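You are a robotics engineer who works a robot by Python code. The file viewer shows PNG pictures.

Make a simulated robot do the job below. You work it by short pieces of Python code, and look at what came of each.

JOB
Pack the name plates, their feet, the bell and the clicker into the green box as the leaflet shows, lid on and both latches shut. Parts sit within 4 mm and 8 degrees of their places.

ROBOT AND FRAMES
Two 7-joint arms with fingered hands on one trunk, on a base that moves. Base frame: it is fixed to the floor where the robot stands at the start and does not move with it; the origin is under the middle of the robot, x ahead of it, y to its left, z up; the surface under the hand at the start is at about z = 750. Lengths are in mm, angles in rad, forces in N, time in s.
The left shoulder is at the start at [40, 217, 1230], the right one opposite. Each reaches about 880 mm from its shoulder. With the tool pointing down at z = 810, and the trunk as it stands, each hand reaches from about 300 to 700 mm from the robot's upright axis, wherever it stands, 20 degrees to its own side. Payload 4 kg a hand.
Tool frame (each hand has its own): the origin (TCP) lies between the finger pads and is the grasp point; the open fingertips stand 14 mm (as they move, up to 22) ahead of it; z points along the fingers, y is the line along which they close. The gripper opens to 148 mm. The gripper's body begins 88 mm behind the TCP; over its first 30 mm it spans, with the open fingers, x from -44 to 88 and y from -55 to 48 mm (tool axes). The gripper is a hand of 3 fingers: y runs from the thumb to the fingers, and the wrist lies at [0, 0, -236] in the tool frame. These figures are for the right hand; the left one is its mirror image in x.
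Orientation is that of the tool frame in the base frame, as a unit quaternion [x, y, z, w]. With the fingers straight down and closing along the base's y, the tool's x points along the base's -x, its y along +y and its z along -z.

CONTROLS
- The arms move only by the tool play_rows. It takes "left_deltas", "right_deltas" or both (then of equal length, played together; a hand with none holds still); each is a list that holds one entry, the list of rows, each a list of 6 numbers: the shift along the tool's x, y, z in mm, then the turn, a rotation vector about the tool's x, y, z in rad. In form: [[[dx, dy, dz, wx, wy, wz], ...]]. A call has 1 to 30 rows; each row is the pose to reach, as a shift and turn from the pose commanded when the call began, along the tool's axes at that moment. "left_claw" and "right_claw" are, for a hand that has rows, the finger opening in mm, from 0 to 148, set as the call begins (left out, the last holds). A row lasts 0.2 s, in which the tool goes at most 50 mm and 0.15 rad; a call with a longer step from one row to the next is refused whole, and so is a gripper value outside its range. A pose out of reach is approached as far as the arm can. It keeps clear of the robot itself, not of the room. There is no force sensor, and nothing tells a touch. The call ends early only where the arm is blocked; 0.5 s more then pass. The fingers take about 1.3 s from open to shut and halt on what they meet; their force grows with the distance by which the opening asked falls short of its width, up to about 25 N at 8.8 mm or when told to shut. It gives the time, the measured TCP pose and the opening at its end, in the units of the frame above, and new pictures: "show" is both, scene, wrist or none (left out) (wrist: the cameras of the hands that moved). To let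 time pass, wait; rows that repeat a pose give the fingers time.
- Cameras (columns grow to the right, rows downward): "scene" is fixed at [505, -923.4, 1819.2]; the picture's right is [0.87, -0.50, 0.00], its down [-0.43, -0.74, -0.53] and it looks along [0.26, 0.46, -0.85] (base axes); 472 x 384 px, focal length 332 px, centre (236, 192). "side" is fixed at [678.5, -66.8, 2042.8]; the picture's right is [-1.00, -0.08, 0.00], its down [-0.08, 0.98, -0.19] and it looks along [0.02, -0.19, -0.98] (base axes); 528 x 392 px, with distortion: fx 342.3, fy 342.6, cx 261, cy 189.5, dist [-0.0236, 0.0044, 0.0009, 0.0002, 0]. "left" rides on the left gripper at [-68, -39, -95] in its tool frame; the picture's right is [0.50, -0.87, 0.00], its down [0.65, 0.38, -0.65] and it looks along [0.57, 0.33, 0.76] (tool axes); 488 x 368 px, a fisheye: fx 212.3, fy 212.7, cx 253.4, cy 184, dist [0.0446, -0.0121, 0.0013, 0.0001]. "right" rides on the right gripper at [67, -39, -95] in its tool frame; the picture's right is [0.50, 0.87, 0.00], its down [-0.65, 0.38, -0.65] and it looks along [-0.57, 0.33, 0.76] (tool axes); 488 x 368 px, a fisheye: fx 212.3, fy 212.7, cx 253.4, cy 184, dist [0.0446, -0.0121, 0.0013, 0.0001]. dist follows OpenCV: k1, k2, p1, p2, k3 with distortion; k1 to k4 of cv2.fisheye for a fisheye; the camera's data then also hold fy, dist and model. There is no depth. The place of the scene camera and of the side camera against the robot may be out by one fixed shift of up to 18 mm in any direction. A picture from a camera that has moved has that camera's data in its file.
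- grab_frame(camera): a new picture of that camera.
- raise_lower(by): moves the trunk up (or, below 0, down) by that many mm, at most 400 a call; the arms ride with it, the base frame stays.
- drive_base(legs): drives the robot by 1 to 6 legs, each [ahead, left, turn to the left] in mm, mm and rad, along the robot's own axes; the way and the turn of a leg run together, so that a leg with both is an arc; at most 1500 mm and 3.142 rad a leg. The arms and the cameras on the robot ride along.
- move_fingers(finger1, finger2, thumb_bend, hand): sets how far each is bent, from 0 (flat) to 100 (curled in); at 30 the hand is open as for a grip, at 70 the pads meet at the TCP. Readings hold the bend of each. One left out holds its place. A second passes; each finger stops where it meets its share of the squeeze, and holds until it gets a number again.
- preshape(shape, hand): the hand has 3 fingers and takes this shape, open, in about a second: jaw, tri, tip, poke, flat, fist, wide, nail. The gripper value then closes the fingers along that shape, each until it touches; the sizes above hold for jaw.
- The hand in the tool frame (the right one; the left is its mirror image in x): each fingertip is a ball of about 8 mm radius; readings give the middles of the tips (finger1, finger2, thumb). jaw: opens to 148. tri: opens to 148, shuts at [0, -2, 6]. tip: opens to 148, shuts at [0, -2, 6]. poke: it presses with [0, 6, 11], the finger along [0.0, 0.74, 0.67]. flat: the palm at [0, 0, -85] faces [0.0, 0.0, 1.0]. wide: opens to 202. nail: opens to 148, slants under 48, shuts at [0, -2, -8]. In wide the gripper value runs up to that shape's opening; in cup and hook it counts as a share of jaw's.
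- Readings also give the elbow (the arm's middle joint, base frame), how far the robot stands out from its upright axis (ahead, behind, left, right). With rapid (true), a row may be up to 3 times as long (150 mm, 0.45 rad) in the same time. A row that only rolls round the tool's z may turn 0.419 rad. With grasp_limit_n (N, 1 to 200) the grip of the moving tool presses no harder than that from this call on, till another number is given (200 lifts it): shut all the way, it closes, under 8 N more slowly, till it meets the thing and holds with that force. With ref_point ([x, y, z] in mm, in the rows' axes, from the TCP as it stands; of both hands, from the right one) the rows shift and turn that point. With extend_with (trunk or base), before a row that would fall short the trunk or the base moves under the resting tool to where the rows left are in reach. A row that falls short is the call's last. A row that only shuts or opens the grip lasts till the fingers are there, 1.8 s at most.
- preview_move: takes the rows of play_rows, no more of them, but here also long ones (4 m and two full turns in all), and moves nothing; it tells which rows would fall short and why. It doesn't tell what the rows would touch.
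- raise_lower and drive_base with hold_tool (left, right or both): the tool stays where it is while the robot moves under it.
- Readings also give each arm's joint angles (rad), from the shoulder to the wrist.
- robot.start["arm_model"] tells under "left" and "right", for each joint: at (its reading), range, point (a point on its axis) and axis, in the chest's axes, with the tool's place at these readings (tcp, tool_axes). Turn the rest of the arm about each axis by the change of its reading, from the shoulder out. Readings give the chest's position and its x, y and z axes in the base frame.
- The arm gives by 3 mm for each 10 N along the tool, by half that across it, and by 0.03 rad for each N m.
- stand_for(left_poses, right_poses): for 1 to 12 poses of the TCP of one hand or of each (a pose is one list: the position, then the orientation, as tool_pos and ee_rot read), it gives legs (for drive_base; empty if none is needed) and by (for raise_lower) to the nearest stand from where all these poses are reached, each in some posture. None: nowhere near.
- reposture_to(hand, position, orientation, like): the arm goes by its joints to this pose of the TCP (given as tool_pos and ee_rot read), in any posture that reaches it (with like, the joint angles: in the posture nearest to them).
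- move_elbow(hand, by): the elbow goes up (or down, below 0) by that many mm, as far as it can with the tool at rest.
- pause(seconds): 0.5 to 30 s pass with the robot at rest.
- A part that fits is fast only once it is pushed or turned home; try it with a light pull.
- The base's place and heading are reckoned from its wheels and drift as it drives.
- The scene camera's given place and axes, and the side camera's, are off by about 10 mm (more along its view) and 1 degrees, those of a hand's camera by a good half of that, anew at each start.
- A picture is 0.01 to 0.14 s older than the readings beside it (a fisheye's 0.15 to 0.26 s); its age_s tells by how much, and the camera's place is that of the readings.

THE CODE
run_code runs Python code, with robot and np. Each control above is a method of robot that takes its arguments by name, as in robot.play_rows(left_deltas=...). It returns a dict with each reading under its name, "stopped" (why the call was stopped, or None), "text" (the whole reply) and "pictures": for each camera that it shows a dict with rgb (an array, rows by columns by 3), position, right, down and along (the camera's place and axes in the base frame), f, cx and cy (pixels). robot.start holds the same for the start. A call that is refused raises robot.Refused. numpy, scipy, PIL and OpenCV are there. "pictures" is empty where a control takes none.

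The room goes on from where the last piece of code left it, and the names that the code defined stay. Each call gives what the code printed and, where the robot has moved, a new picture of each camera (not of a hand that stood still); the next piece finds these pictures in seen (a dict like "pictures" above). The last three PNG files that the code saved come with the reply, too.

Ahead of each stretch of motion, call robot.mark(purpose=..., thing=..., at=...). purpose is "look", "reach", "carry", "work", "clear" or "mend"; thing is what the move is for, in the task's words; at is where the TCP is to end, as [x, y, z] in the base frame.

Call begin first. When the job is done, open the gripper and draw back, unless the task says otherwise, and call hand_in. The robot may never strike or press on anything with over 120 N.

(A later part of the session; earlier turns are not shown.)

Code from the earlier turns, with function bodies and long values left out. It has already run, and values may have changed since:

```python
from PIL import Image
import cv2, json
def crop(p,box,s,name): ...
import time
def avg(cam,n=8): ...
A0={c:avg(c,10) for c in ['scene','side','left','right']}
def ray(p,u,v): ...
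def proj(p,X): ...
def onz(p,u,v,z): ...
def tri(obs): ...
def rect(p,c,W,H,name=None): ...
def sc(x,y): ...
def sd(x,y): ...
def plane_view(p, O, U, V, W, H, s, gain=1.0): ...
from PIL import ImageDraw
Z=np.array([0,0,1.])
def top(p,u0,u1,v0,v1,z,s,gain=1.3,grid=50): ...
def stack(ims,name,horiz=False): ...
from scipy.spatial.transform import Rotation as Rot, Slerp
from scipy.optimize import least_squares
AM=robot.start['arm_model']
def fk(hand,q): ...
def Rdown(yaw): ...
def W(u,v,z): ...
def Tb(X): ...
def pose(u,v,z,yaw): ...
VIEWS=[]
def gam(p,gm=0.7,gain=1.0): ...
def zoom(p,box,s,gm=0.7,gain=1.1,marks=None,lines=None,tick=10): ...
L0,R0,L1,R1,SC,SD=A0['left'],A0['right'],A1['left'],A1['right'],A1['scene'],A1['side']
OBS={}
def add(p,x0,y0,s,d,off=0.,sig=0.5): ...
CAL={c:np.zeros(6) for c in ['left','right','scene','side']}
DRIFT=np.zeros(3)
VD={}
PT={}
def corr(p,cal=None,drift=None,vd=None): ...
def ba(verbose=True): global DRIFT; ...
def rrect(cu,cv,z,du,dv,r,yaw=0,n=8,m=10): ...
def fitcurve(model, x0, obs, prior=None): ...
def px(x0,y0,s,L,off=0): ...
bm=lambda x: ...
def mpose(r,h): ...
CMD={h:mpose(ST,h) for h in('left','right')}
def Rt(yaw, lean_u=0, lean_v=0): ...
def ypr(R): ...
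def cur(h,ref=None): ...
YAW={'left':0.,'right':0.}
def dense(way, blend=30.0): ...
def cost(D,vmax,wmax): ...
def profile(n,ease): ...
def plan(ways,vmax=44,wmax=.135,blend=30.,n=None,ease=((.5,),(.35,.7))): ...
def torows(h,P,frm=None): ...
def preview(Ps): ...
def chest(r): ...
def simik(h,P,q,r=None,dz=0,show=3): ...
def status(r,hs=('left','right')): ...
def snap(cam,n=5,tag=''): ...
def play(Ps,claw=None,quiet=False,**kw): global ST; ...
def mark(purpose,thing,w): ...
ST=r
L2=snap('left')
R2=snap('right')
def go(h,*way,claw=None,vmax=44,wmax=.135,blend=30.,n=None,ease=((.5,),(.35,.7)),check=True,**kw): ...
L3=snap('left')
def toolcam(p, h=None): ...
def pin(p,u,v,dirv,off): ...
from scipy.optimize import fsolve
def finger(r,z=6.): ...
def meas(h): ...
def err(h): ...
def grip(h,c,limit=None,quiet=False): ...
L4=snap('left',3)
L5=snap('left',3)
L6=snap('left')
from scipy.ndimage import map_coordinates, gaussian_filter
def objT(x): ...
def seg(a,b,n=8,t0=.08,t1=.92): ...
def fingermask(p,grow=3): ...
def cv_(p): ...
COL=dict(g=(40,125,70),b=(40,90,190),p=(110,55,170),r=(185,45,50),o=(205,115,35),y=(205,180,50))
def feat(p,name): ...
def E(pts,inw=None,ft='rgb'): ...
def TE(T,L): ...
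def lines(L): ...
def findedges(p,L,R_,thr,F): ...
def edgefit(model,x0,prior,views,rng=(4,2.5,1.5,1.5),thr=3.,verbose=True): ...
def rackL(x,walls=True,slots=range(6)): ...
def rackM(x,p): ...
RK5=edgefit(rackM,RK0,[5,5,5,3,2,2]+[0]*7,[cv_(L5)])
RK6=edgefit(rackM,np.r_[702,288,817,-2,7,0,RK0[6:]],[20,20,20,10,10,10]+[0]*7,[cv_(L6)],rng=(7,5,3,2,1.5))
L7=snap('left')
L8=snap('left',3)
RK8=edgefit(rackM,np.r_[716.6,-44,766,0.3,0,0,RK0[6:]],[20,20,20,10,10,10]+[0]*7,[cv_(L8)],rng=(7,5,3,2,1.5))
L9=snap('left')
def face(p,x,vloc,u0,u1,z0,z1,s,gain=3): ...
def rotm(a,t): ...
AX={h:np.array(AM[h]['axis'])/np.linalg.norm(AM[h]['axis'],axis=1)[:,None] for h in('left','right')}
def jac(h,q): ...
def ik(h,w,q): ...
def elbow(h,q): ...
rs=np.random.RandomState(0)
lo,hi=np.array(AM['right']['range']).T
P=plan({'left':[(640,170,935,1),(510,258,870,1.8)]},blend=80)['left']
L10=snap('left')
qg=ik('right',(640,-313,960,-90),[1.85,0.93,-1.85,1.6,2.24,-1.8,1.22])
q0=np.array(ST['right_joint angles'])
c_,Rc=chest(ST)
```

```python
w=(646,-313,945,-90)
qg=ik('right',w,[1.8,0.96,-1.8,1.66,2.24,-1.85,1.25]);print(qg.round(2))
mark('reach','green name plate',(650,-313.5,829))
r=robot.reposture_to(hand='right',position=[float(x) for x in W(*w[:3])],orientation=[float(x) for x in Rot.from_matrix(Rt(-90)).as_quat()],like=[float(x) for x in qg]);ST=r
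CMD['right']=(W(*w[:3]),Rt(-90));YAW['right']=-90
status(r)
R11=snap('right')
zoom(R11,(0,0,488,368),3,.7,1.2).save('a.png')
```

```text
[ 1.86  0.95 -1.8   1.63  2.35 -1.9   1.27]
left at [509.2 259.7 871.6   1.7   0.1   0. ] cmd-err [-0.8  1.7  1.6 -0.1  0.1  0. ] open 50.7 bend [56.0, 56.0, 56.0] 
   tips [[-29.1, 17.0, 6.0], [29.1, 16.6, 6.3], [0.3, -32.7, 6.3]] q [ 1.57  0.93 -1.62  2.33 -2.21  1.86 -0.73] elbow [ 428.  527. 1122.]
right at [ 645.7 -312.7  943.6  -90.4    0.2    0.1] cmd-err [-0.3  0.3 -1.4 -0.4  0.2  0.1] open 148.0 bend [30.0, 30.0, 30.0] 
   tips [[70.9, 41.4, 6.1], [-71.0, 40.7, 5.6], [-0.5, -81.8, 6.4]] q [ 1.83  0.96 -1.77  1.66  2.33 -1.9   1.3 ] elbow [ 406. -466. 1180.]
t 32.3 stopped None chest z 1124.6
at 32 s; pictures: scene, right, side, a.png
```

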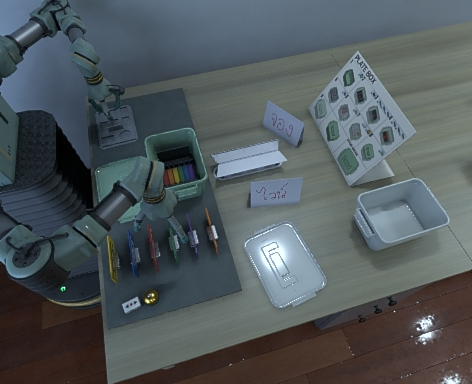

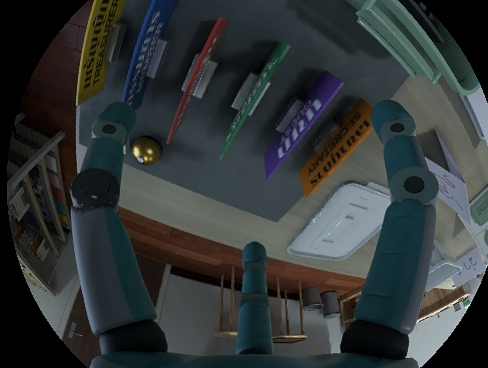

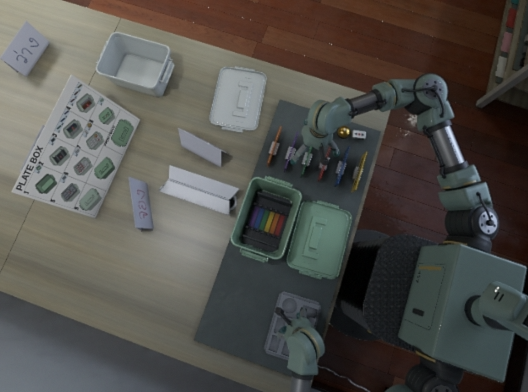

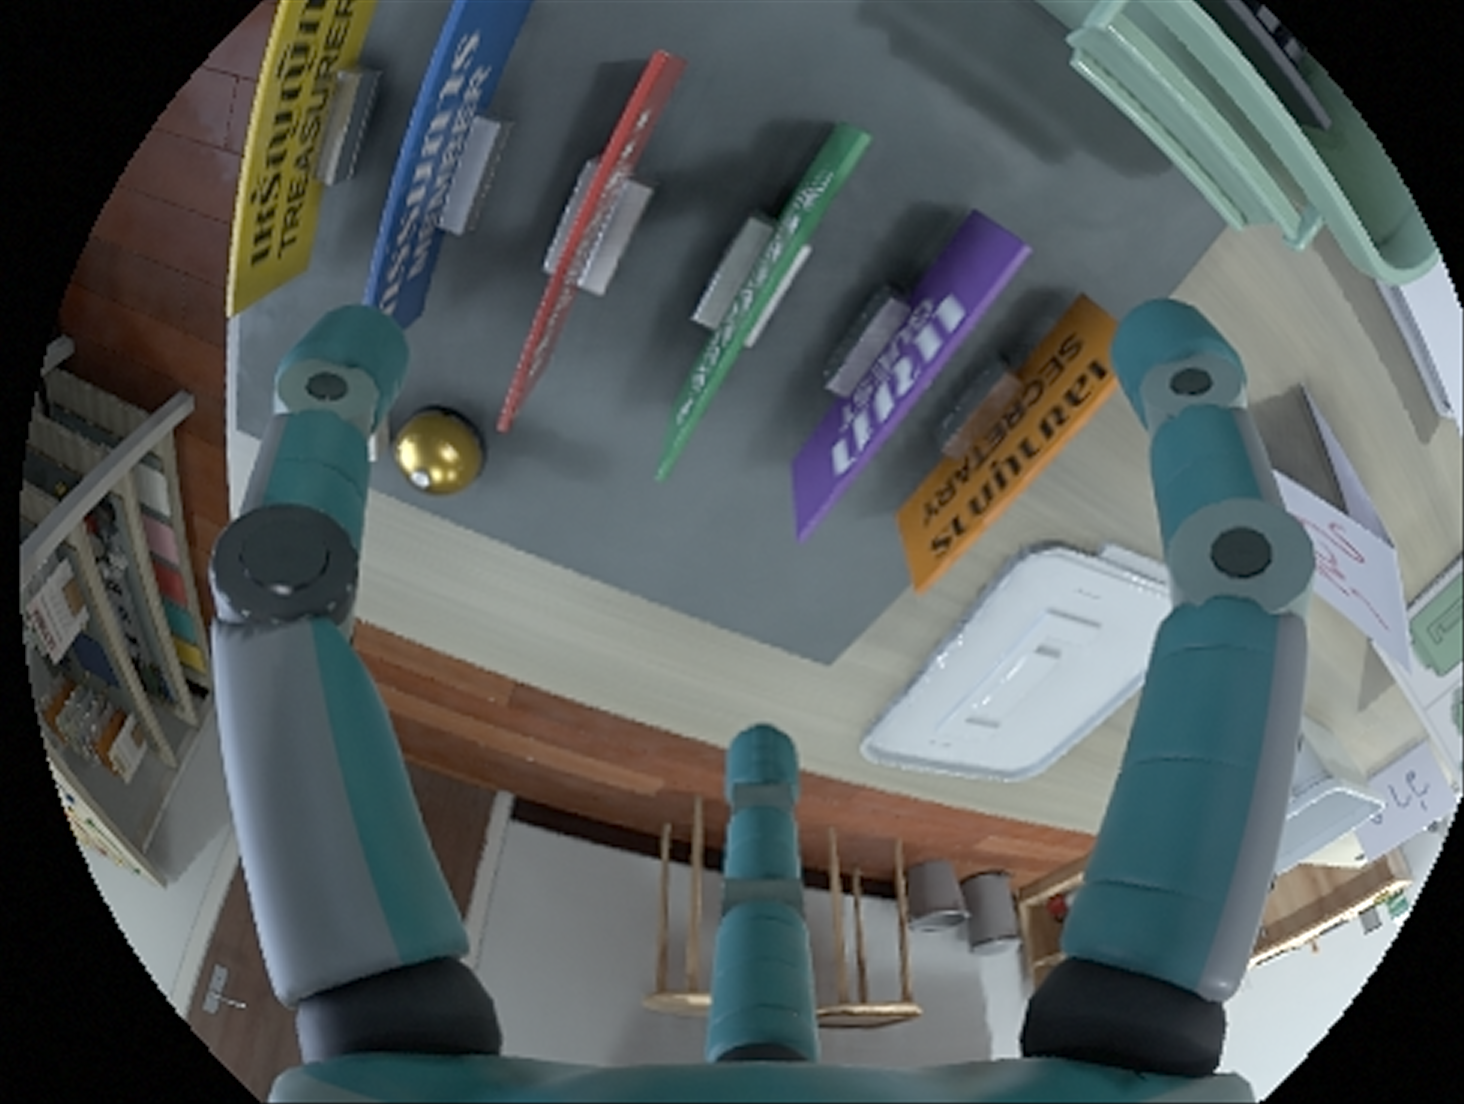

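```python
G={};GP={}
def defp(n,val,sig,mean=None): 
    G[n]=np.array(val,float).copy();GP[n]=(np.array(val if mean is None else mean,float).copy(),np.broadcast_to(np.array(sig,float),np.shape(val)).copy())
for c in('left','right'): defp('cal_'+c,CAL[c],[3.5]*3+[.007]*3,np.zeros(6))
for c in('scene','side'): defp('cal_'+c,CAL[c],[15,15,25]+[.012]*3,np.zeros(6))
defp('drift',DRIFT,[3,3,.006],np.zeros(3))
def vnames(p):
    n=['cal_'+p['cam']]
    if p['cam'] in('left','right'):
        k='vd%d'%p['id']
        if k not in G: defp(k,VD.get(p['id'],np.zeros(6)),[.5]*3+[.002]*3,np.zeros(6))
        n.append(k)
    if p.get('pre'): n.append('drift')
    return n
def gcam(p,g): return corr(p,g['cal_'+p['cam']],g['drift'],g.get('vd%d'%p['id'],np.zeros(6)))
TERMS=[]   # (view, model, names)
def hitbox(o,P,T,h):
    c=T(np.zeros(3));R=(T(np.eye(3))-c).T;a=(o-c)@R;b=(P-c)@R;d=b-a;d=np.where(np.abs(d)<1e-9,1e-9,d)
    t1=(-h-a)/d;t2=(h-a)/d;tn=np.minimum(t1,t2).max(1);tf=np.maximum(t1,t2).min(1);return (tn<tf)&(tn<.995)&(tf>0)
def cuboid(T,h,cam,ft='rgb',step=9,sil=True):
    # T: local->world about the centre, h half sizes. returns edges, vis
    c=T(np.zeros(3));R=(T(np.eye(3))-c).T;o=(np.array(cam['position'])-c)@R;L=[];Vs=[]
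    for a in range(3):
        b,d=(a+1)%3,(a+2)%3
        for sb in(-1,1):
            for sd2 in(-1,1):
                p0=np.zeros(3);p0[b]=sb*h[b];p0[d]=sd2*h[d];p1=p0.copy();p0[a]=-h[a];p1[a]=h[a]
                n=step[a] if hasattr(step,'__len__') else step
                if n==0: continue
                fb=sb*o[b]>h[b];fd=sd2*o[d]>h[d];inw=np.zeros(3)
                if fb: inw[d]=-sd2
                else: inw[b]=-sb
                L.append((T(seg(p0,p1,n,.1,.9)),np.broadcast_to(R@inw,(n,3)),ft));Vs.append(np.full(n,(fb!=fd) if sil else (fb or fd)))
    return L,np.concatenate(Vs)
def solve(terms,free=None,rng=(3,2,1.5,1.5),thr=3.,points=True,verbose=True,report=()):
    global DRIFT
    pn=[k for k in OBS if len(OBS[k])>=2 and k in PTS] if points else []
    for k in pn:
        if 'pt_'+k not in G: defp('pt_'+k,PT[k] if k in PT else tri([(corr(VIEWS[i]),o[0],o[1]) for i,o in OBS[k].items()])[0],100)
    names=[]
    for p,m,ns in terms: names+=vnames(p)+list(ns)
    for k in pn:
        names.append('pt_'+k)
        for i in OBS[k]: names+=vnames(VIEWS[i])
    names=[n for n in dict.fromkeys(names) if free is None or n in free];idx={};N=0
    for n in names:
        f_=np.where(GP[n][1]>0)[0];idx[n]=(f_,np.arange(N,N+len(f_)));N+=len(f_)
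    Fs={};MS={}
    for R_ in rng:
        blocks=[]
        for p,m,ns in terms:
            cam=gcam(p,G)
            if p['id'] not in MS: MS[p['id']]=cv_(p).get('mask')
            if MS[p['id']] is not None: cam['mask']=MS[p['id']]
            L,vis=m(G,cam);a,nn,ok=findedges(cam,L,R_,thr,Fs.setdefault(p['id'],{}));ok&=vis
            if ok.sum()==0: continue
            w=np.sqrt(min(1,60/ok.sum()))/.35
            blocks.append((lambda g,p=p,m=m,cam=cam,a=a[ok],nn=nn[ok],ok=ok,w=w:((proj(gcam(p,g),np.concatenate(lines(m(g,cam)[0]))[ok])-a)*nn).sum(1)*w,vnames(p)+list(ns),w*max(.5,R_*.3),(p['id'],m.__name__,w)))
        for k in pn:
            for i,o in OBS[k].items(): blocks.append((lambda g,i=i,o=o,k=k:(proj(gcam(VIEWS[i],g),g['pt_'+k])-o[:2])/o[2],vnames(VIEWS[i])+['pt_'+k],2.,None))
        Js=[]
        for fn,ns,sc_,tag in blocks:
            r0=fn(G);cols=[];J=[]
            for n in ns:
                if n not in idx: continue
                for j,c in zip(*idx[n]):
                    eps=min(1e-3,GP[n][1][j]*1e-3);g=dict(G);g[n]=G[n].copy();g[n][j]+=eps;J.append((fn(g)-r0)/eps);cols.append(c)
            if cols: Js.append((r0,np.array(J).T,np.array(cols),sc_,tag))
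        dx=np.zeros(N)
        for it in range(6):
            H=np.zeros((N,N));b=np.zeros(N)
            for r0,J,cols,sc_,tag in Js:
                w=1/(1+((r0+J@dx[cols])/sc_)**2);H[np.ix_(cols,cols)]+=J.T@(J*w[:,None]);b[cols]-=J.T@(r0*w)
            for n in names:
                f_,c=idx[n];s=GP[n][1][f_];H[c,c]+=1/s**2;b[c]-=(G[n][f_]-GP[n][0][f_])/s**2
            dx=np.linalg.solve(H,b)
        for n in names: f_,c=idx[n];G[n]=G[n].copy();G[n][f_]+=dx[c]
    sd_=np.sqrt(np.diag(np.linalg.inv(H)))
    for c in CAL: CAL[c]=G['cal_'+c]
    DRIFT=G['drift']
    for n in G:
        if n[:2]=='vd': VD[int(n[2:])]=G[n]
    if verbose:
        print('res',' '.join('%d/%s:%d:%.2f'%(t[0],t[1],len(r0),np.median(np.abs(r0+J@dx[c]))/t[2]) for r0,J,c,s,t in Js if t))
        for n in names:
            if n[:2] not in('vd','pt') or n in report:
                k=np.array([1,1,1,57.3,57.3,57.3]) if n[:3]=='cal' or n[:2]=='vd' else 1
                s=np.zeros(len(G[n]));s[idx[n][0]]=sd_[idx[n][1]];print(n,(G[n]*k).round(2),'+-',(s*k).round(2))
def show(p,models,box,s,gm=.7,gain=1.2):
    cam=corr(p);im=zoom(cam,box,s,gm,gain);d=ImageDraw.Draw(im)
    for m in models:
        L,vis=m(G,cam);q=(proj(cam,np.concatenate(lines(L)))-box[:2])*s
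        for a,b in q[vis]: d.ellipse([a-1,b-1,a+1,b+1],fill=(255,0,255))
    return im
# --- mat
defp('mat',[612.6,-44,764,0,415,954],[5,5,8,1,5,5])
def mat(g,cam):
    x=g['mat'];T=objT([x[0],x[1],x[2],x[3],0,0]);a,b=x[4]/2,x[5]/2
    L=TE(T,[E(seg((-a,-b,0),(a,-b,0),14,.02,.98),(0,1,0),'dark'),E(seg((-a,b,0),(a,b,0),14,.02,.98),(0,-1,0),'dark'),E(seg((a,-b,0),(a,b,0),30,.01,.99),(-1,0,0),'dark'),E(seg((-a,-b,0),(-a,b,0),30,.01,.99),(1,0,0),'dark')])
    P=np.concatenate(lines(L));o=np.array(cam['position']);vis=~hitbox(o,P,objT([716,-44,824,0,0,0]),np.array([100,145,64]))&~hitbox(o,P,objT([612,-318,798,0,0,0]),np.array([172,84,37]))&~hitbox(o,P,objT([703,281,798,0,0,0]),np.array([72,90,37]))&~hitbox(o,P,objT([515,-44,770,0,0,0]),np.array([105,135,12]))
    return L,vis&(np.linalg.norm(P-o,axis=1)<(700 if cam['cam'] in('left','right') else 9999))
# --- plates standing in their feet
defp('pdim',[4,150,60,7.5],[.5,2,4,5])
PL0=dict(y=(448,-322),b=(513.5,-322),r=(579,-321.5),g=(645,-313.5),p=(710.5,-313),o=(776,-313))
for k,(a,b) in PL0.items(): defp('pl_'+k,[a,b,-0.5,0],[5,5,2,2])
def plT(g,k):
    x=g['pl_'+k];d=g['pdim'];T=objT([x[0],x[1],g['mat'][2]+d[3],x[2],0,x[3]]);return lambda L:T(np.asarray(L,float)+[0,0,d[2]/2])
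def mkplate(k,others='ybrgpo'):
    def m(g,cam):
        L,vis=cuboid(plT(g,k),g['pdim'][:3]/2,cam,'rgb',(0,14,6))
        if g is G:
            P=np.concatenate(lines(L));o=np.array(cam['position'])
            for j in others:
                if j!=k: vis&=~hitbox(o,P,plT(g,j),g['pdim'][:3]/2+1.5)
            for j in 'ybrgpo': vis&=~hitbox(o,P,objT([*g['pl_'+j][:2],g['mat'][2]+9,0,0,0]),np.array([17,29,11]))
        return L,vis
    m.__name__='pl'+k;return m
PLM={k:mkplate(k) for k in PL0}
PTS={'dot','knob','trB'}
add(R11,0,0,3,dict(knob=(421,480)))
for p in (R0,R1,R2,R11,L1,L2): TERMS+=[(p,PLM[k],['pl_'+k,'pdim','mat']) for k in PL0 if p['cam']=='right' or k in 'yb']
for p in (R0,R1,R2,R11,L0,L1,L2,L3,L4,L6,L7,L9,L10,SC,A0['side']): TERMS.append((p,mat,['mat']))
t0=time.time();solve(TERMS,rng=(4,3,2,1.5,1.5));print(time.time()-t0)
show(R11,list(PLM.values())+[mat],(60,0,420,230),4).save('a.png')
show(R2,list(PLM.values())+[mat],(110,0,370,270),4.5).save('b.png')
```

```text
res 7/ply:34:0.07 7/plb:30:0.10 7/plr:34:0.10 7/plg:34:0.06 7/plp:34:0.17 7/plo:26:0.23 1/ply:33:0.10 1/plb:33:0.06 1/plr:33:0.10 1/plg:32:0.17 1/plp:33:0.16 1/plo:33:0.31 9/ply:33:0.08 9/plb:33:0.08 9/plr:33:0.13 9/plg:33:0.13 9/plp:23:0.16 9/plo:24:0.17 27/ply:24:0.10 27/plb:18:0.13 27/plr:33:0.16 27/plg:32:0.21 27/plp:33:0.17 27/plo:28:0.54 0/ply:32:0.33 0/plb:23:0.54 8/ply:17:0.22 8/plb:13:0.10 7/mat:33:0.18 1/mat:30:0.16 9/mat:23:0.32 27/mat:14:0.22 6/mat:27:0.10 0/mat:27:0.11 8/mat:21:0.24 10/mat:16:0.18 13/mat:14:0.14 15/mat:15:0.18 19/mat:16:0.14 24/mat:21:0.15 26/mat:12:0.15 2/mat:67:0.09 5/mat:75:0.19
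cal_right [ 1.67 -1.51 -1.66 -0.27 -0.17  0.07] +- [0.64 1.64 1.84 0.08 0.1  0.1 ]
drift [1.61 1.39 0.01] +- [0.78 0.95 0.  ]
pl_y [ 444.15 -322.54    0.3     0.51] +- [0.62 0.64 0.12 0.15]
pdim [  3.56 149.22  60.74   8.25] +- [0.15 0.34 0.36 0.54]
mat [609.54 -41.76 761.05   0.09 422.06 962.3 ] +- [0.8  0.83 2.41 0.09 0.7  1.51]
pl_b [ 510.79 -321.85    0.31   -0.03] +- [0.57 0.6  0.13 0.14]
pl_r [ 577.22 -321.51    0.11   -0.25] +- [0.55 0.58 0.13 0.17]
pl_g [ 643.27 -313.3     0.19   -0.07] +- [0.59 0.59 0.14 0.19]
pl_p [ 709.47 -312.98    0.09    0.21] +- [0.65 0.61 0.15 0.22]
pl_o [ 776.47 -312.71    0.19   -5.95] +- [0.77 0.66 0.2  0.32]
cal_left [-3.45  5.74  4.74  0.32 -0.15  1.  ] +- [1.3  1.74 1.9  0.07 0.09 0.09]
cal_scene [13.48 -9.59 -8.01 -1.15  0.13  0.07] +- [4.66 2.73 3.01 0.11 0.21 0.15]
cal_side [-7.17  0.57 10.64  0.57 -0.15 -0.3 ] +- [6.5  5.37 3.05 0.21 0.28 0.11]
11.504740953445435
at 32 s; pictures: a.png, b.png
```

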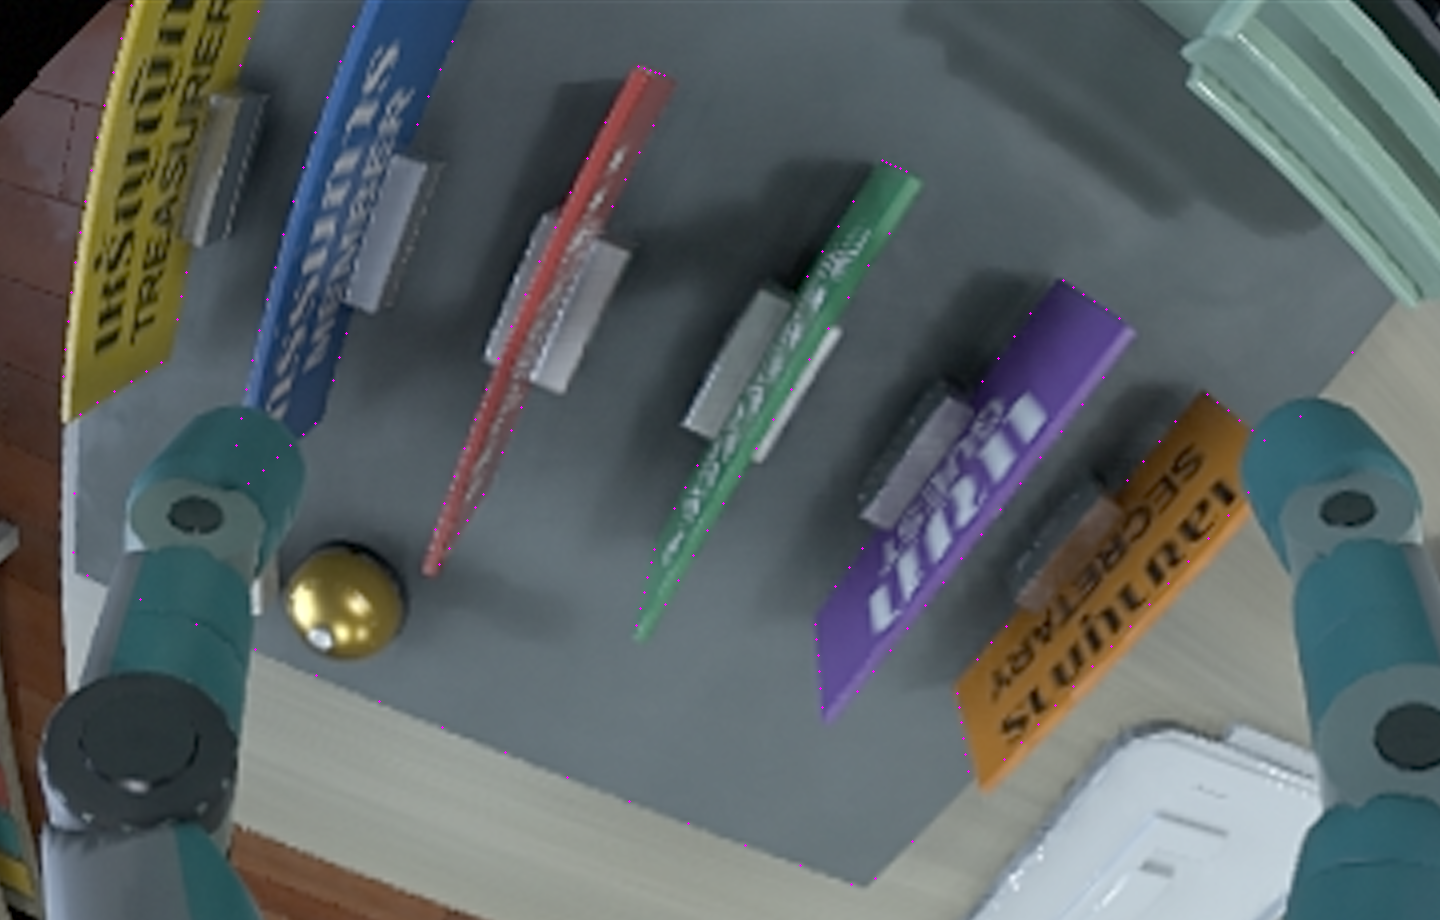

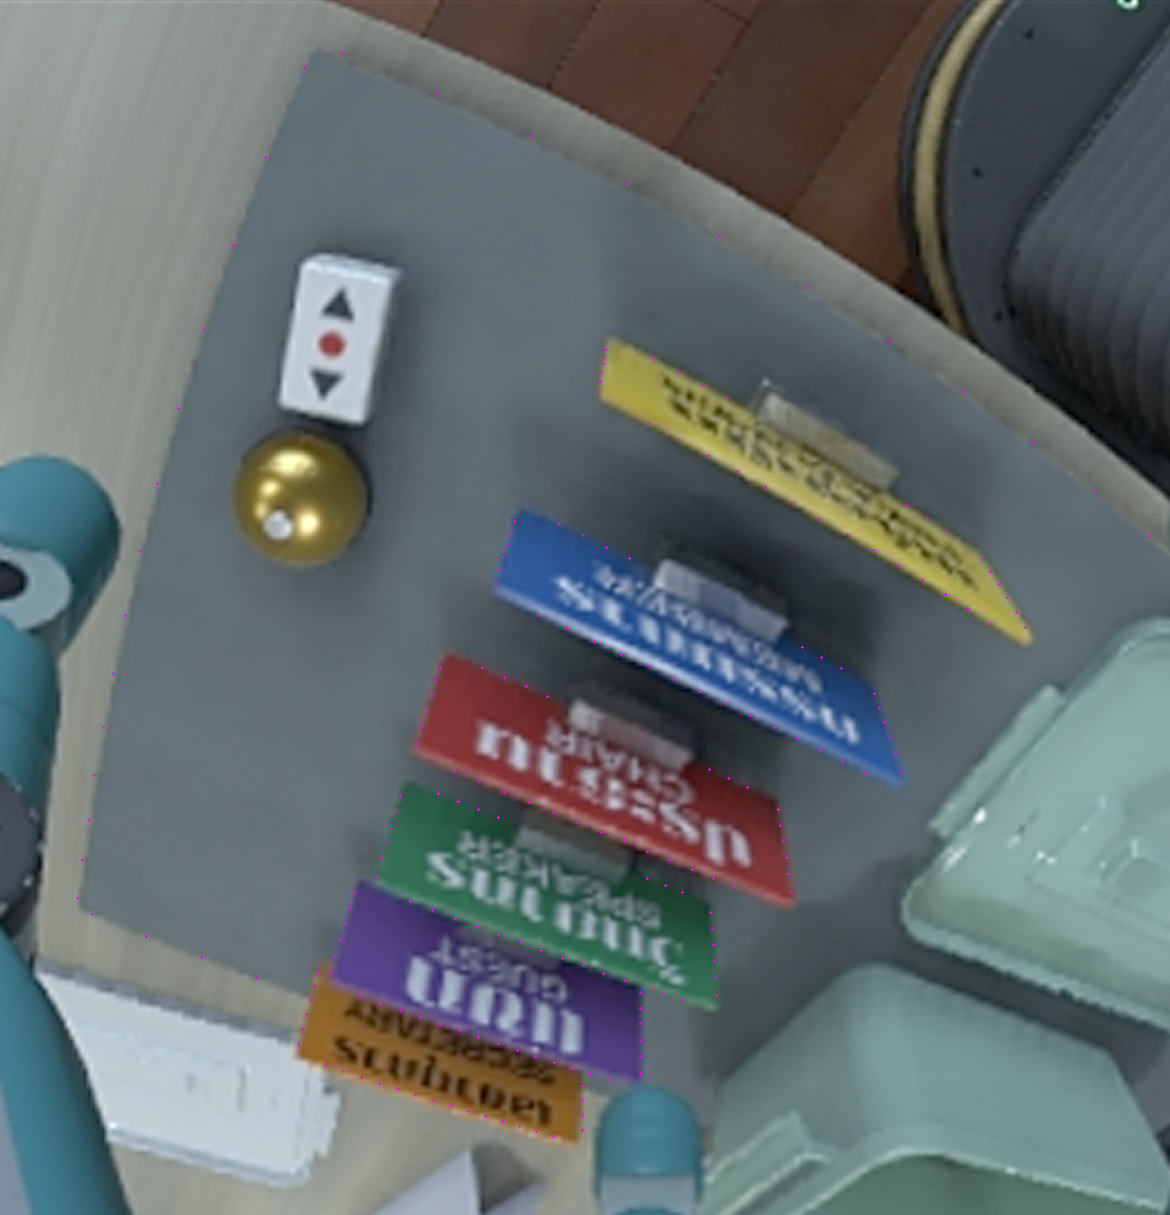

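```python
_feat=feat
def feat(p,name):
    if name[:2]=='c_':
        s=np.sqrt(gaussian_filter(p['rgb'].astype(np.float32),(.5,.5,0)))*16;s=s-s.mean(2,keepdims=True)
        c=np.sqrt(np.array(COL[name[2:]],float));c-=c.mean();c/=np.linalg.norm(c);return (s@c)[...,None]
    return _feat(p,name)
COL['t']=(45,115,125)
def mkplate(k,others='ybrgpo'):
    def m(g,cam):
        L,vis=cuboid(plT(g,k),g['pdim'][:3]/2,cam,'c_'+k,(0,14,6))
        if g is G:
            P=np.concatenate(lines(L));o=np.array(cam['position'])
            for j in others:
                if j!=k: vis&=~hitbox(o,P,plT(g,j),g['pdim'][:3]/2+1.5)
            for j in 'ybrgpo': vis&=~hitbox(o,P,objT([*g['pl_'+j][:2],g['mat'][2]+9,0,0,0]),np.array([17,29,11]))
        return L,vis
    m.__name__='pl'+k;return m
PLM={k:mkplate(k) for k in PL0}
for k in PL0: defp('pl_'+k,[*G['pl_'+k][:2],0.2,0],[5,5,1,.3])
G['pl_o'][0]=775.6
# nominal mounts
NOM={}
for h in('left','right'):
    A=[]
    for p in VIEWS:
        if p['cam']==h and 'st' in p and h+'_tool_pos' in p['st']:
            pt,R=mpose(p['st'],h);A.append(np.r_[R.T@(p['position']-pt),R.T@p['right'],R.T@p['down'],R.T@p['along']])
    A=np.array(A);NOM[h]=A.mean(0);print(h,len(A),A.mean(0).round(3),A.std(0).round(3))
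def nomview(p):
    # the same picture with the camera at its nominal place in the tool frame
    q={k:p[k] for k in('rgb','f','fy','cx','cy','dist','model','cam')};n=NOM[p['cam']]
    q.update(position=n[:3],right=n[3:6],down=n[6:9],along=n[9:12],id=len(VIEWS),tips=np.array(p['st'][p['cam']+'_fingertips']));VIEWS.append(q)
    defp('vd%d'%q['id'],np.zeros(6),[.4]*3+[0]*3);return q
defp('ball',[8.,8.],[1.,1.])
def tipsM(g,cam):
    L=[];o=np.array(cam['position']);h=cam['cam']
    for k,c in enumerate(cam['tips']):
        d=np.array([(.866 if (k==0)==(h=='right') else -.866),.5,0]) if k<2 else np.array([0,-1.,0])
        P,_=finger(c@d,c[2]);ax=P[3]-P[2];ax=d*ax[0]+[0,0,ax[1]];w=(c-o)/np.linalg.norm(c-o);a=ax-(ax@w)*w;a/=np.linalg.norm(a);b=np.cross(w,a)
        dirs=np.array([a*np.cos(t)+b*np.sin(t) for t in np.radians(np.linspace(-60,60,13))])
        L.append((c+dirs*g['ball'][1 if k==2 else 0],-dirs,'c_t'))
    return L,np.ones(39,bool)
TV=[nomview(p) for p in (L2,L3,L4,L9,L10,R2,R11)]
stack([show(q,[tipsM],(70,85,440,275),2.5) for q in (TV[1],TV[4],TV[6])],'a.png')
```

```text
left 9 [-67.536 -39.336 -94.435   0.5    -0.866   0.001   0.656   0.378  -0.653   0.565   0.327   0.757] [0.796 0.371 0.564 0.001 0.001 0.002 0.002 0.001 0.001 0.002 0.002 0.001]
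right 4 [ 66.653 -39.47  -95.472   0.501   0.865  -0.     -0.655   0.379  -0.654  -0.566   0.328   0.756] [0.185 0.833 1.023 0.001 0.    0.002 0.001 0.001 0.001 0.001 0.    0.001]
at 32 s; pictures: a.png
```

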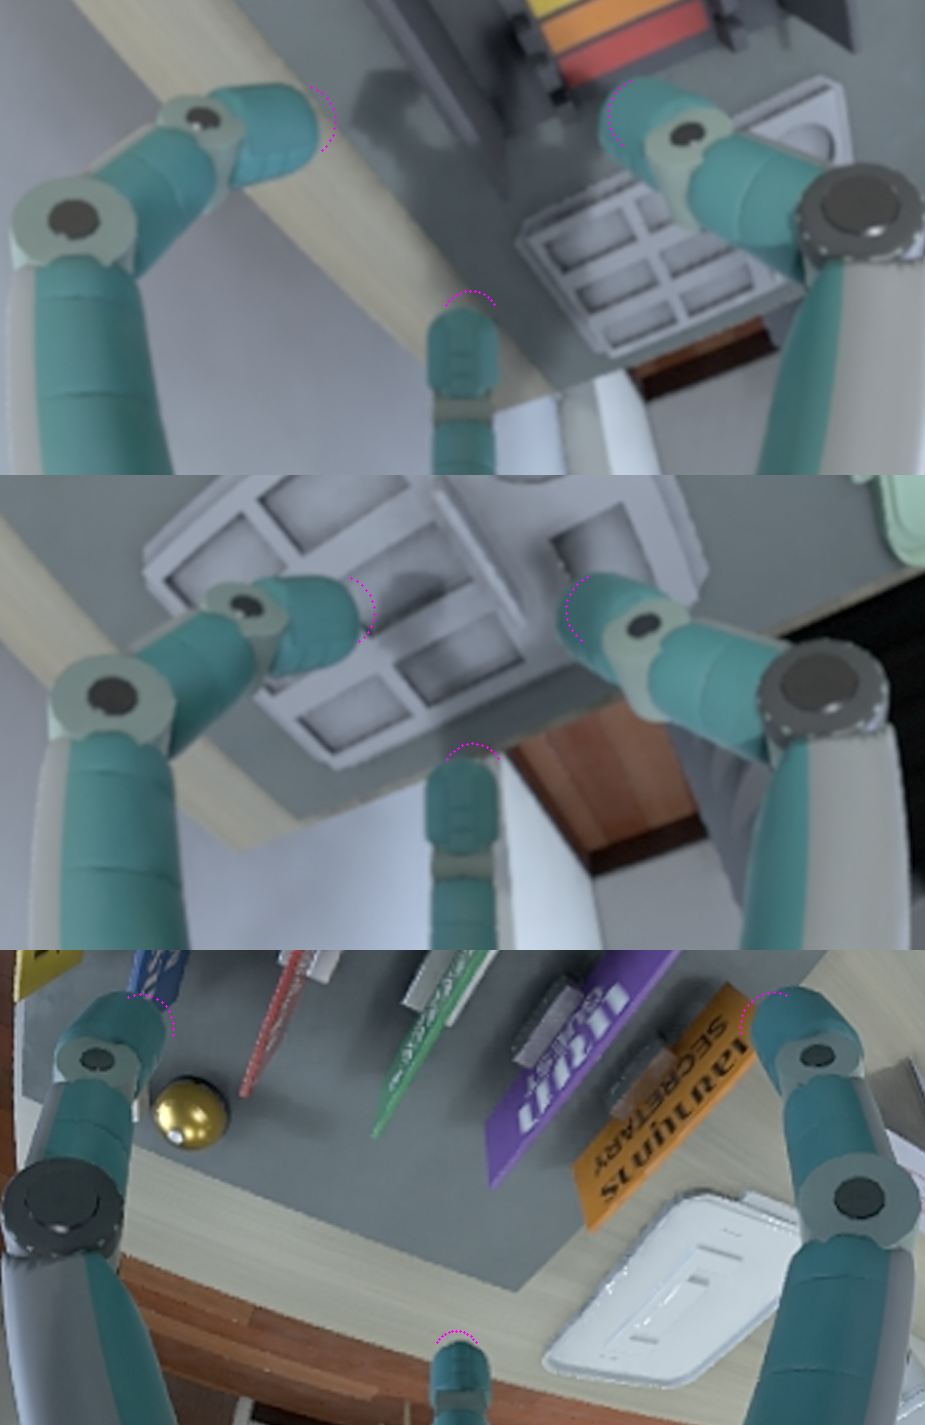

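```python
defp('rdim',[20,16,76.5,4.5,79.5,122.5,67],[.3,1,1,1,1,2,2])
defp('rack0',[702.6,281,-2],[5,5,2]); defp('rack1',[716,-42.5,0.2,2.5],[5,5,2,1.5])
def rackE(g,cam,pose,walls=True,slots=range(6)):
    x=np.r_[pose,g['rdim']];T=objT(x);L=TE(T,rackL(x,False,slots));vis=[np.ones(sum(len(l[0]) for l in L),bool)]
    hw,ww,zt=g['rdim'][4:7];WB=[]
    for s in(-1,1):
        Tw=(lambda s:lambda P:T(np.asarray(P,float)+[0,s*hw,(zt+4)/2]))(s);h=np.array([ww/2,2,(zt-4)/2]);WB.append((Tw,h))
        if walls:
            l,v=cuboid(Tw,h,cam,'rgb',(10,0,6));zz=np.concatenate(lines(l))[:,2]>pose[2]+8;L+=l;vis.append(v&zz)
    vis=np.concatenate(vis)
    if g is G:
        P=np.concatenate(lines(L));o=np.array(cam['position'])
        for Tw,h in WB: vis&=~hitbox(o,P,Tw,h-.3)
        for s in(-1,1): vis&=~hitbox(o,P,lambda P:T(np.asarray(P,float)+[0,s*44.5,13]),np.array([68,4,10]))
    return L,vis
def rack0(g,cam): x=g['rack0'];return rackE(g,cam,[x[0],x[1],g['mat'][2],x[2],0,0])
def inbox(g,cam,L,vis):
    if g is G:
        P=np.concatenate(lines(L));o=Tb(cam['position']);P=Tb(P);t=(882-o[2])/(P[:,2]-o[2]);Q=o+(P-o)*t[:,None]
        vis=vis&((P[:,2]>882)|((np.abs(Q[:,0]-716)<87)&(np.abs(Q[:,1]+43)<117)))
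    return L,vis
def rack1(g,cam): x=g['rack1'];return inbox(g,cam,*rackE(g,cam,[x[0],x[1],g['mat'][2]+x[3],x[2],0,0]))
# tray: pockets in its own frame
defp('tdim',[31,52,45.5,10.5,69.5,-67,31,-70,-35.5,25.5,9],[1,1,1,2,2,2,2,2,2,1,2])
defp('tray0',[509.5,280,1.8],[5,5,2])
def trayE(g,cam,pose,pockets=range(8)):
    a,b,pu,v1,v2,bv,bu,cv,cu,br,zt=g['tdim'];T=objT(pose);L=[];vis=[];o=np.array(cam['position']);c0=T(np.zeros(3));ol=(o-c0)@(T(np.eye(3))-c0).T
    R_=[(i*pu,v,a,b) for v in(v1,v2) for i in(-1,0,1)]+[(cu,cv,b,a)]
    for k,(x,y,du,dv) in enumerate(R_):
        for s in(-1,1):
            L.append(E(seg((x+s*du/2,y-dv/2,zt),(x+s*du/2,y+dv/2,zt),5,.15,.85),(-s,0,0),'dark'));L.append(E(seg((x-du/2,y+s*dv/2,zt),(x+du/2,y+s*dv/2,zt),5,.15,.85),(0,-s,0),'dark'))
        vis+=[k in pockets]*20
    t=np.linspace(0,2*np.pi,24,endpoint=False);d=np.stack([np.cos(t),np.sin(t),0*t],1);L.append(E(np.array([bu,bv,zt])+d*br,-d,'dark'));vis+=[7 in pockets]*24
    L=TE(T,L);vis=np.array(vis)
    if g is G: vis&=~hitbox(o,np.concatenate(lines(L)),lambda P:T(np.asarray(P,float)+[0,-27,zt+16]),np.array([32,4,17]))
    return L,vis
def tray0(g,cam): x=g['tray0'];return trayE(g,cam,[x[0],x[1],g['mat'][2],x[2],0,0])
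G['cal_left']=np.array([-0.1,1.9,1.5,*np.radians([.21,-.47,.74])]);G['mat'][2]=763
for n in G:
    if n[:2]=='vd': G[n]=np.zeros(6)
defp('ball',[7.,7.],[1.,1.])
TERMS=[]
for p in (R0,R1,R2,R11,L1,L2): TERMS+=[(p,PLM[k],['pl_'+k,'pdim','mat']) for k in PL0 if p['cam']=='right' or k in 'yb']
for p in (R1,R2,R11,L1,L3,L10,SC,A0['side']): TERMS.append((p,mat,['mat']))
for p in (L0,L1,L3,L4,A0['side']): TERMS.append((p,rack0,['rack0','rdim','mat']))
for p in (L0,L1,L2,L3,L4,L6,L10): TERMS.append((p,tray0,['tray0','tdim','mat']))
TERMS.append((L9,rack1,['rack1','rdim','mat']))
for q in TV: TERMS.append((q,tipsM,['ball']))
PTS={'dot','knob'}
solve(TERMS,rng=(4,3,2,1.5,1.5))
stack([show(q,[tipsM],(70,85,440,275),2.5) for q in (TV[1],TV[4],TV[6])],'a.png')
show(L10,[tray0,mat],(100,0,400,220),4).save('b.png')
```

```text
res 7/ply:34:0.27 7/plb:34:0.35 7/plr:34:0.19 7/plg:34:0.16 7/plp:34:0.28 7/plo:26:0.21 1/ply:33:0.19 1/plb:33:0.27 1/plr:33:0.30 1/plg:33:0.28 1/plp:33:0.17 1/plo:33:0.20 9/ply:33:0.17 9/plb:33:0.57 9/plr:33:0.19 9/plg:33:0.15 9/plp:23:0.18 9/plo:24:0.64 27/ply:24:0.39 27/plb:19:0.66 27/plr:33:0.20 27/plg:33:0.15 27/plp:33:0.11 27/plo:27:0.17 0/ply:33:0.19 0/plb:24:0.26 8/ply:17:0.38 8/plb:13:0.28 1/mat:30:0.30 9/mat:25:0.17 27/mat:15:0.42 0/mat:27:0.27 10/mat:15:0.23 26/mat:9:0.12 2/mat:67:0.08 5/mat:75:0.16 6/rack0:44:0.36 0/rack0:96:0.36 10/rack0:160:0.19 13/rack0:119:0.19 5/rack0:159:0.38 6/tray0:143:0.13 0/tray0:143:0.16 8/tray0:144:0.14 10/tray0:97:0.11 13/tray0:86:0.19 15/tray0:64:0.14 26/tray0:111:0.12 24/rack1:155:0.19 28/tipsM:39:0.32 29/tipsM:39:0.26 30/tipsM:38:0.50 31/tipsM:33:0.41 32/tipsM:39:0.37 33/tipsM:39:0.24 34/tipsM:36:0.25
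cal_right [ 2.5  -3.33  4.64 -0.03 -0.51  0.68] +- [0.33 0.3  0.27 0.05 0.08 0.05]
drift [1.49 1.02 0.01] +- [0.72 0.89 0.  ]
pl_y [ 443.69 -321.35   -0.04    1.81] +- [0.36 0.39 0.09 0.14]
pdim [  4.16 147.66  58.85   9.72] +- [0.15 0.22 0.33 0.51]
mat [607.59 -41.31 754.78  -0.17 421.01 961.24] +- [0.32 0.34 0.51 0.04 0.5  0.83]
pl_b [ 509.55 -321.8    -0.22   -1.3 ] +- [0.34 0.39 0.11 0.14]
pl_r [ 576.22 -321.73   -0.21    0.54] +- [0.36 0.39 0.11 0.16]
pl_g [ 641.72 -314.12   -0.13    0.68] +- [0.4  0.39 0.11 0.17]
pl_p [ 708.   -314.39   -0.49    0.64] +- [0.45 0.41 0.13 0.18]
pl_o [ 773.83 -314.7    -0.71   -0.3 ] +- [0.54 0.45 0.17 0.22]
cal_left [-0.53  2.15 10.    0.29 -0.44  0.98] +- [0.23 0.21 0.27 0.05 0.06 0.04]
cal_scene [ 9.58 -3.43 -0.37 -1.1   0.18  0.33] +- [4.62 2.44 2.06 0.11 0.21 0.13]
cal_side [-8.47 13.76 17.71  1.   -0.01 -0.1 ] +- [5.83 3.71 1.33 0.16 0.25 0.08]
rack0 [698.23 282.9   -2.11] +- [0.33 0.36 0.08]
rdim [ 20.07  16.27  77.11   5.05  80.02 123.01  62.19] +- [0.04 0.07 0.18 0.47 0.14 0.27 0.5 ]
tray0 [503.58 282.16   1.93] +- [0.39 1.04 0.07]
tdim [ 30.42  52.29  45.95   9.07  69.31 -66.92  31.92 -68.09 -39.82  26.01   9.74] +- [0.12 0.13 0.09 0.99 0.99 0.99 0.18 0.99 0.21 0.08 0.43]
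rack1 [711.72 -40.     0.14   4.43] +- [0.73 0.75 0.17 0.66]
ball [8.33 9.38] +- [0.06 0.06]
at 32 s; pictures: a.png, b.png
```

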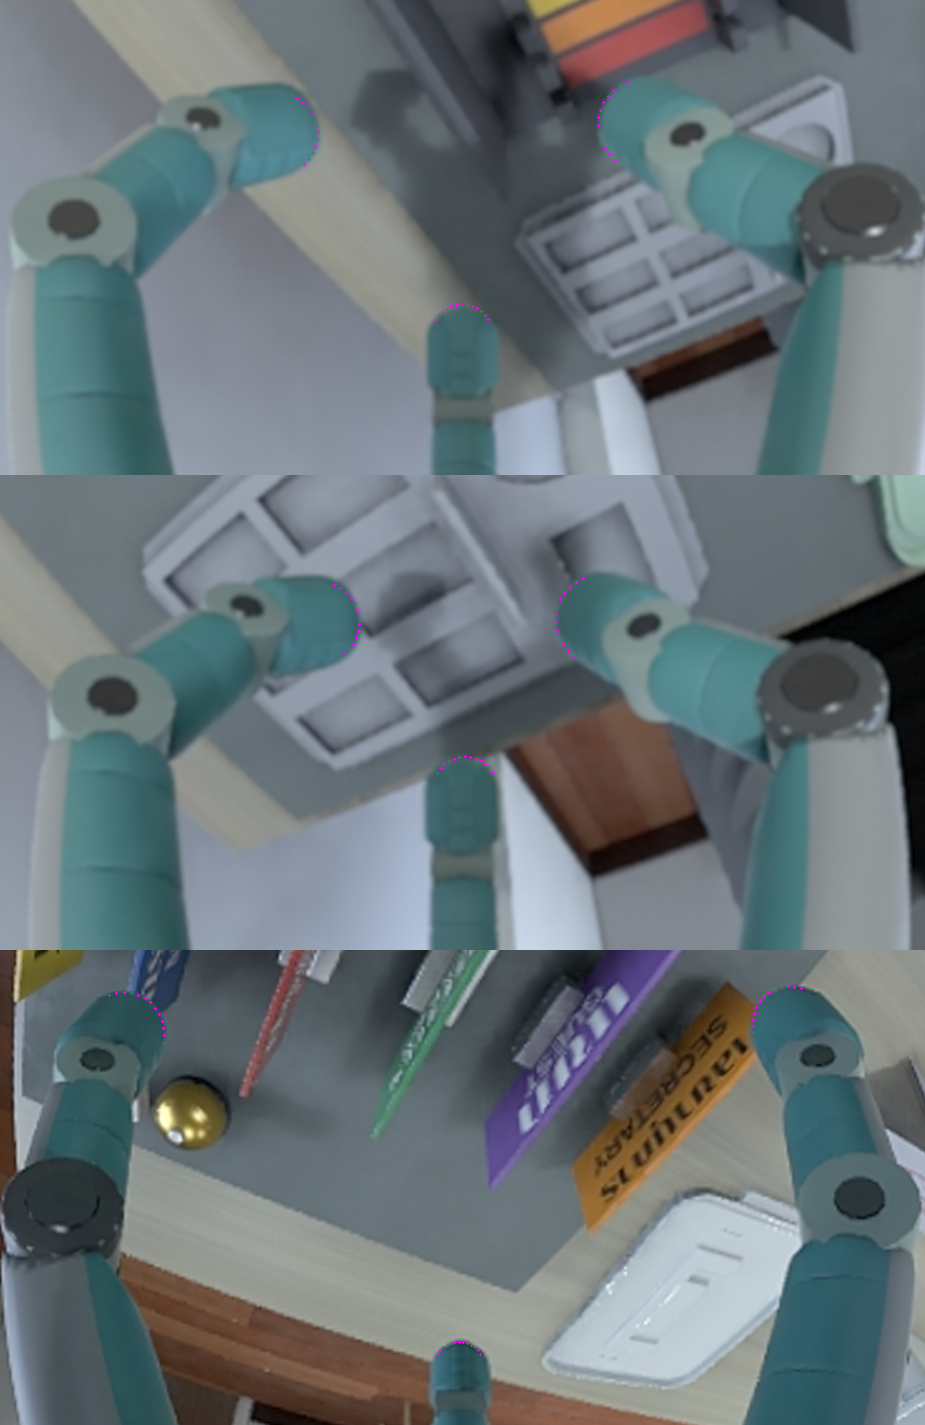

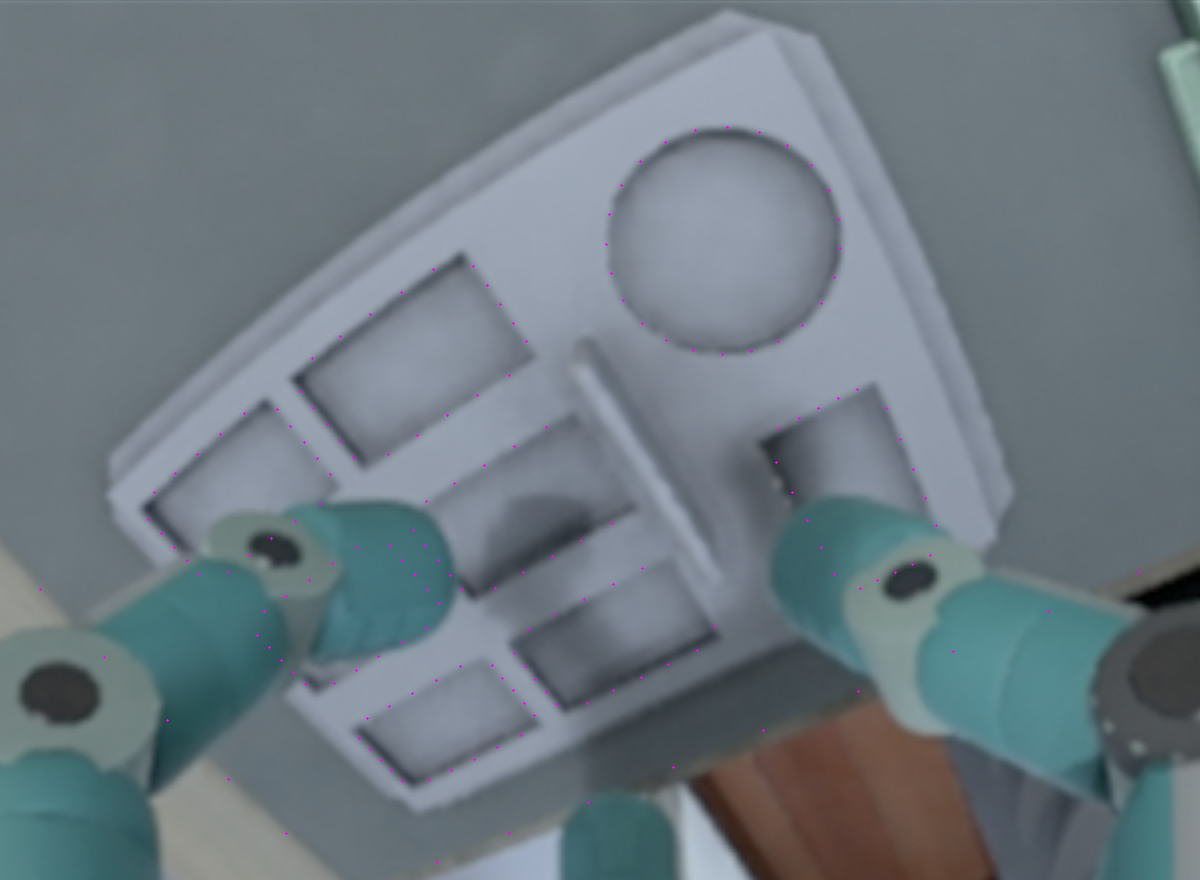

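```python
def blob(p,u,v,r):
    im=p['rgb'].mean(2);s=6;R_=r*1.55
    for it in range(3):
        M=np.array([[1/s,0,u-R_],[0,1/s,v-R_]]);n=int(2*R_*s)+1
        a=cv2.warpAffine(im.astype(np.float32),M,(n,n),flags=cv2.INTER_CUBIC|cv2.WARP_INVERSE_MAP);yy,xx=np.mgrid[:n,:n];d=np.hypot(xx-R_*s,yy-R_*s)/s
        dark=np.percentile(a[d<r*.6],40);lit=np.percentile(a[(d>r*1.15)&(d<R_)],60);m=((a<(dark+lit)/2)&(d<R_)).astype(np.uint8)
        nl,lab=cv2.connectedComponents(m);k=np.bincount(lab[(d<r*.6)&(m>0)]).argmax();c=cv2.convexHull(np.argwhere(lab==k)[:,::-1].astype(np.int32));Mo=cv2.moments(c)
        u,v=u-R_+Mo['m10']/Mo['m00']/s,v-R_+Mo['m01']/Mo['m00']/s
    return u,v
PINS=[]
for q,op,L in [(TV[0],148,[(84.8,173),(104.5,118.5),(403,114)]),(TV[1],70,[(99.3,172.7),(151.3,132.3),(345,138.3)]),(TV[4],50,[(115,173),(168.3,137.3),(327.3,145)]),(TV[3],20,[(145,178.7),(198,148),(301,155.7)]),(TV[6],148,[(413.7,184),(396.7,127),(108.3,128.3)])]:
    for j,(u,v) in enumerate(L):
        c=blob(q,u,v,9.5 if j==0 else 6.2);PINS.append((q,op,j,c));print(q['cam'],op,j,np.round(c,2),end=' | ')
    print(np.hypot(*q['tips'][:,:2].T).round(1),q['tips'][:,2])
def fing(r,kp):
    def pts(x):
        a,b=x;P=[np.array(kp[:2])]
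        for L,an in((kp[2],a),(kp[3],a-b),(kp[4],a-(1+kp[5])*b)): P.append(P[-1]+L*np.array([np.sin(an),np.cos(an)]))
        return np.array(P)
    return pts(fsolve(lambda x:pts(x)[-1]-[r,6],[.4,.6],xtol=1e-12))
def pinres(x):
    res=[]
    for q,op,j,c in PINS:
        cal=x[:6] if q['cam']=='left' else x[6:12];cam=corr(q,cal,None,np.zeros(6));kp=x[12:18];P=fing(op/2+8,kp);sx=-1 if q['cam']=='left' else 1
        d=np.array([.866*sx,.5,0]) if j<2 else np.array([0,-1.,0]);n=np.cross(Z,d);n*=np.sign(n@cam['position']);a=P[1] if j==0 else P[2]
        res.append((proj(cam,d*a[0]+Z*a[1]+n*x[18+j])-c)/.35)
    s=np.array([4,4,6,.009,.009,.009])
    return np.concatenate(res+[x[:6]/s,x[6:12]/s,(x[12:]-[39,-93,52,32.5,26,.7,9.5,8.5,9.5])/[6,6,6,5,5,.3,1.5,1.5,1.5]])
s=least_squares(pinres,np.r_[np.zeros(12),39,-93,52,32.5,26,.7,9.5,8.5,9.5],x_scale='jac');sd_=np.sqrt(np.diag(np.linalg.inv(s.jac.T@s.jac)));k=np.array([1,1,1,57.3,57.3,57.3]*2+[1]*9)
print((s.x*k).round(2));print((sd_*k).round(2));print((s.fun[:30]*.35).round(1))
```

```text
left 148 0 [ 84.87 172.99] | left 148 1 [104.73 118.29] | left 148 2 [402.89 112.86] | [82.2 82.  81.7] [6.4 6.1 6.4]
left 70 0 [ 99.44 172.7 ] | left 70 1 [151.33 132.04] | left 70 2 [344.75 138.49] | [42.8 42.1 42.9] [5.6 6.3 5.8]
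left 50 0 [114.99 173.36] | left 50 1 [168.81 137.24] | left 50 2 [327.32 145.05] | [33.7 33.5 32.7] [6.  6.3 6.3]
left 20 0 [144.97 178.71] | left 20 1 [198.74 147.8 ] | left 20 2 [300.89 155.84] | [17.6 17.7 17.6] [6.1 6.9 5.7]
right 148 0 [413.67 184.33] | right 148 1 [396.91 127.27] | right 148 2 [108.85 128.72] | [82.1 81.8 81.8] [6.1 5.6 6.4]
code34:21: RuntimeWarning: The iteration is not making good progress, as measured by the 
 improvement from the last ten iterations.
  return pts(fsolve(lambda x:pts(x)[-1]-[r,6],[.4,.6],xtol=1e-12))
[ 11.78  -3.5   10.33  -1.64  -5.53   1.32  -1.    -6.39   6.52   0.57   1.18  -1.93  37.91 -87.29  58.52  25.7   19.96   0.04   5.4   13.88   6.76]
[0.5  0.53 0.38 0.43 0.26 0.16 0.95 0.66 0.4  0.45 0.42 0.19 1.36 3.55 3.58 0.45 0.65 0.04 0.76 0.69 0.78]
[-0.4 -0.3 -1.4 -1.3 -2.   1.3  0.7 -0.3  0.4  1.1  2.1 -1.3  0.6  0.1  1.   1.2  1.  -0.8 -1.4  0.   0.3  0.2 -1.4  0.3 -0.1  0.2  0.1 -0.5  0.1  0.2]
at 32 s; pictures: none, as the robot has not moved
```

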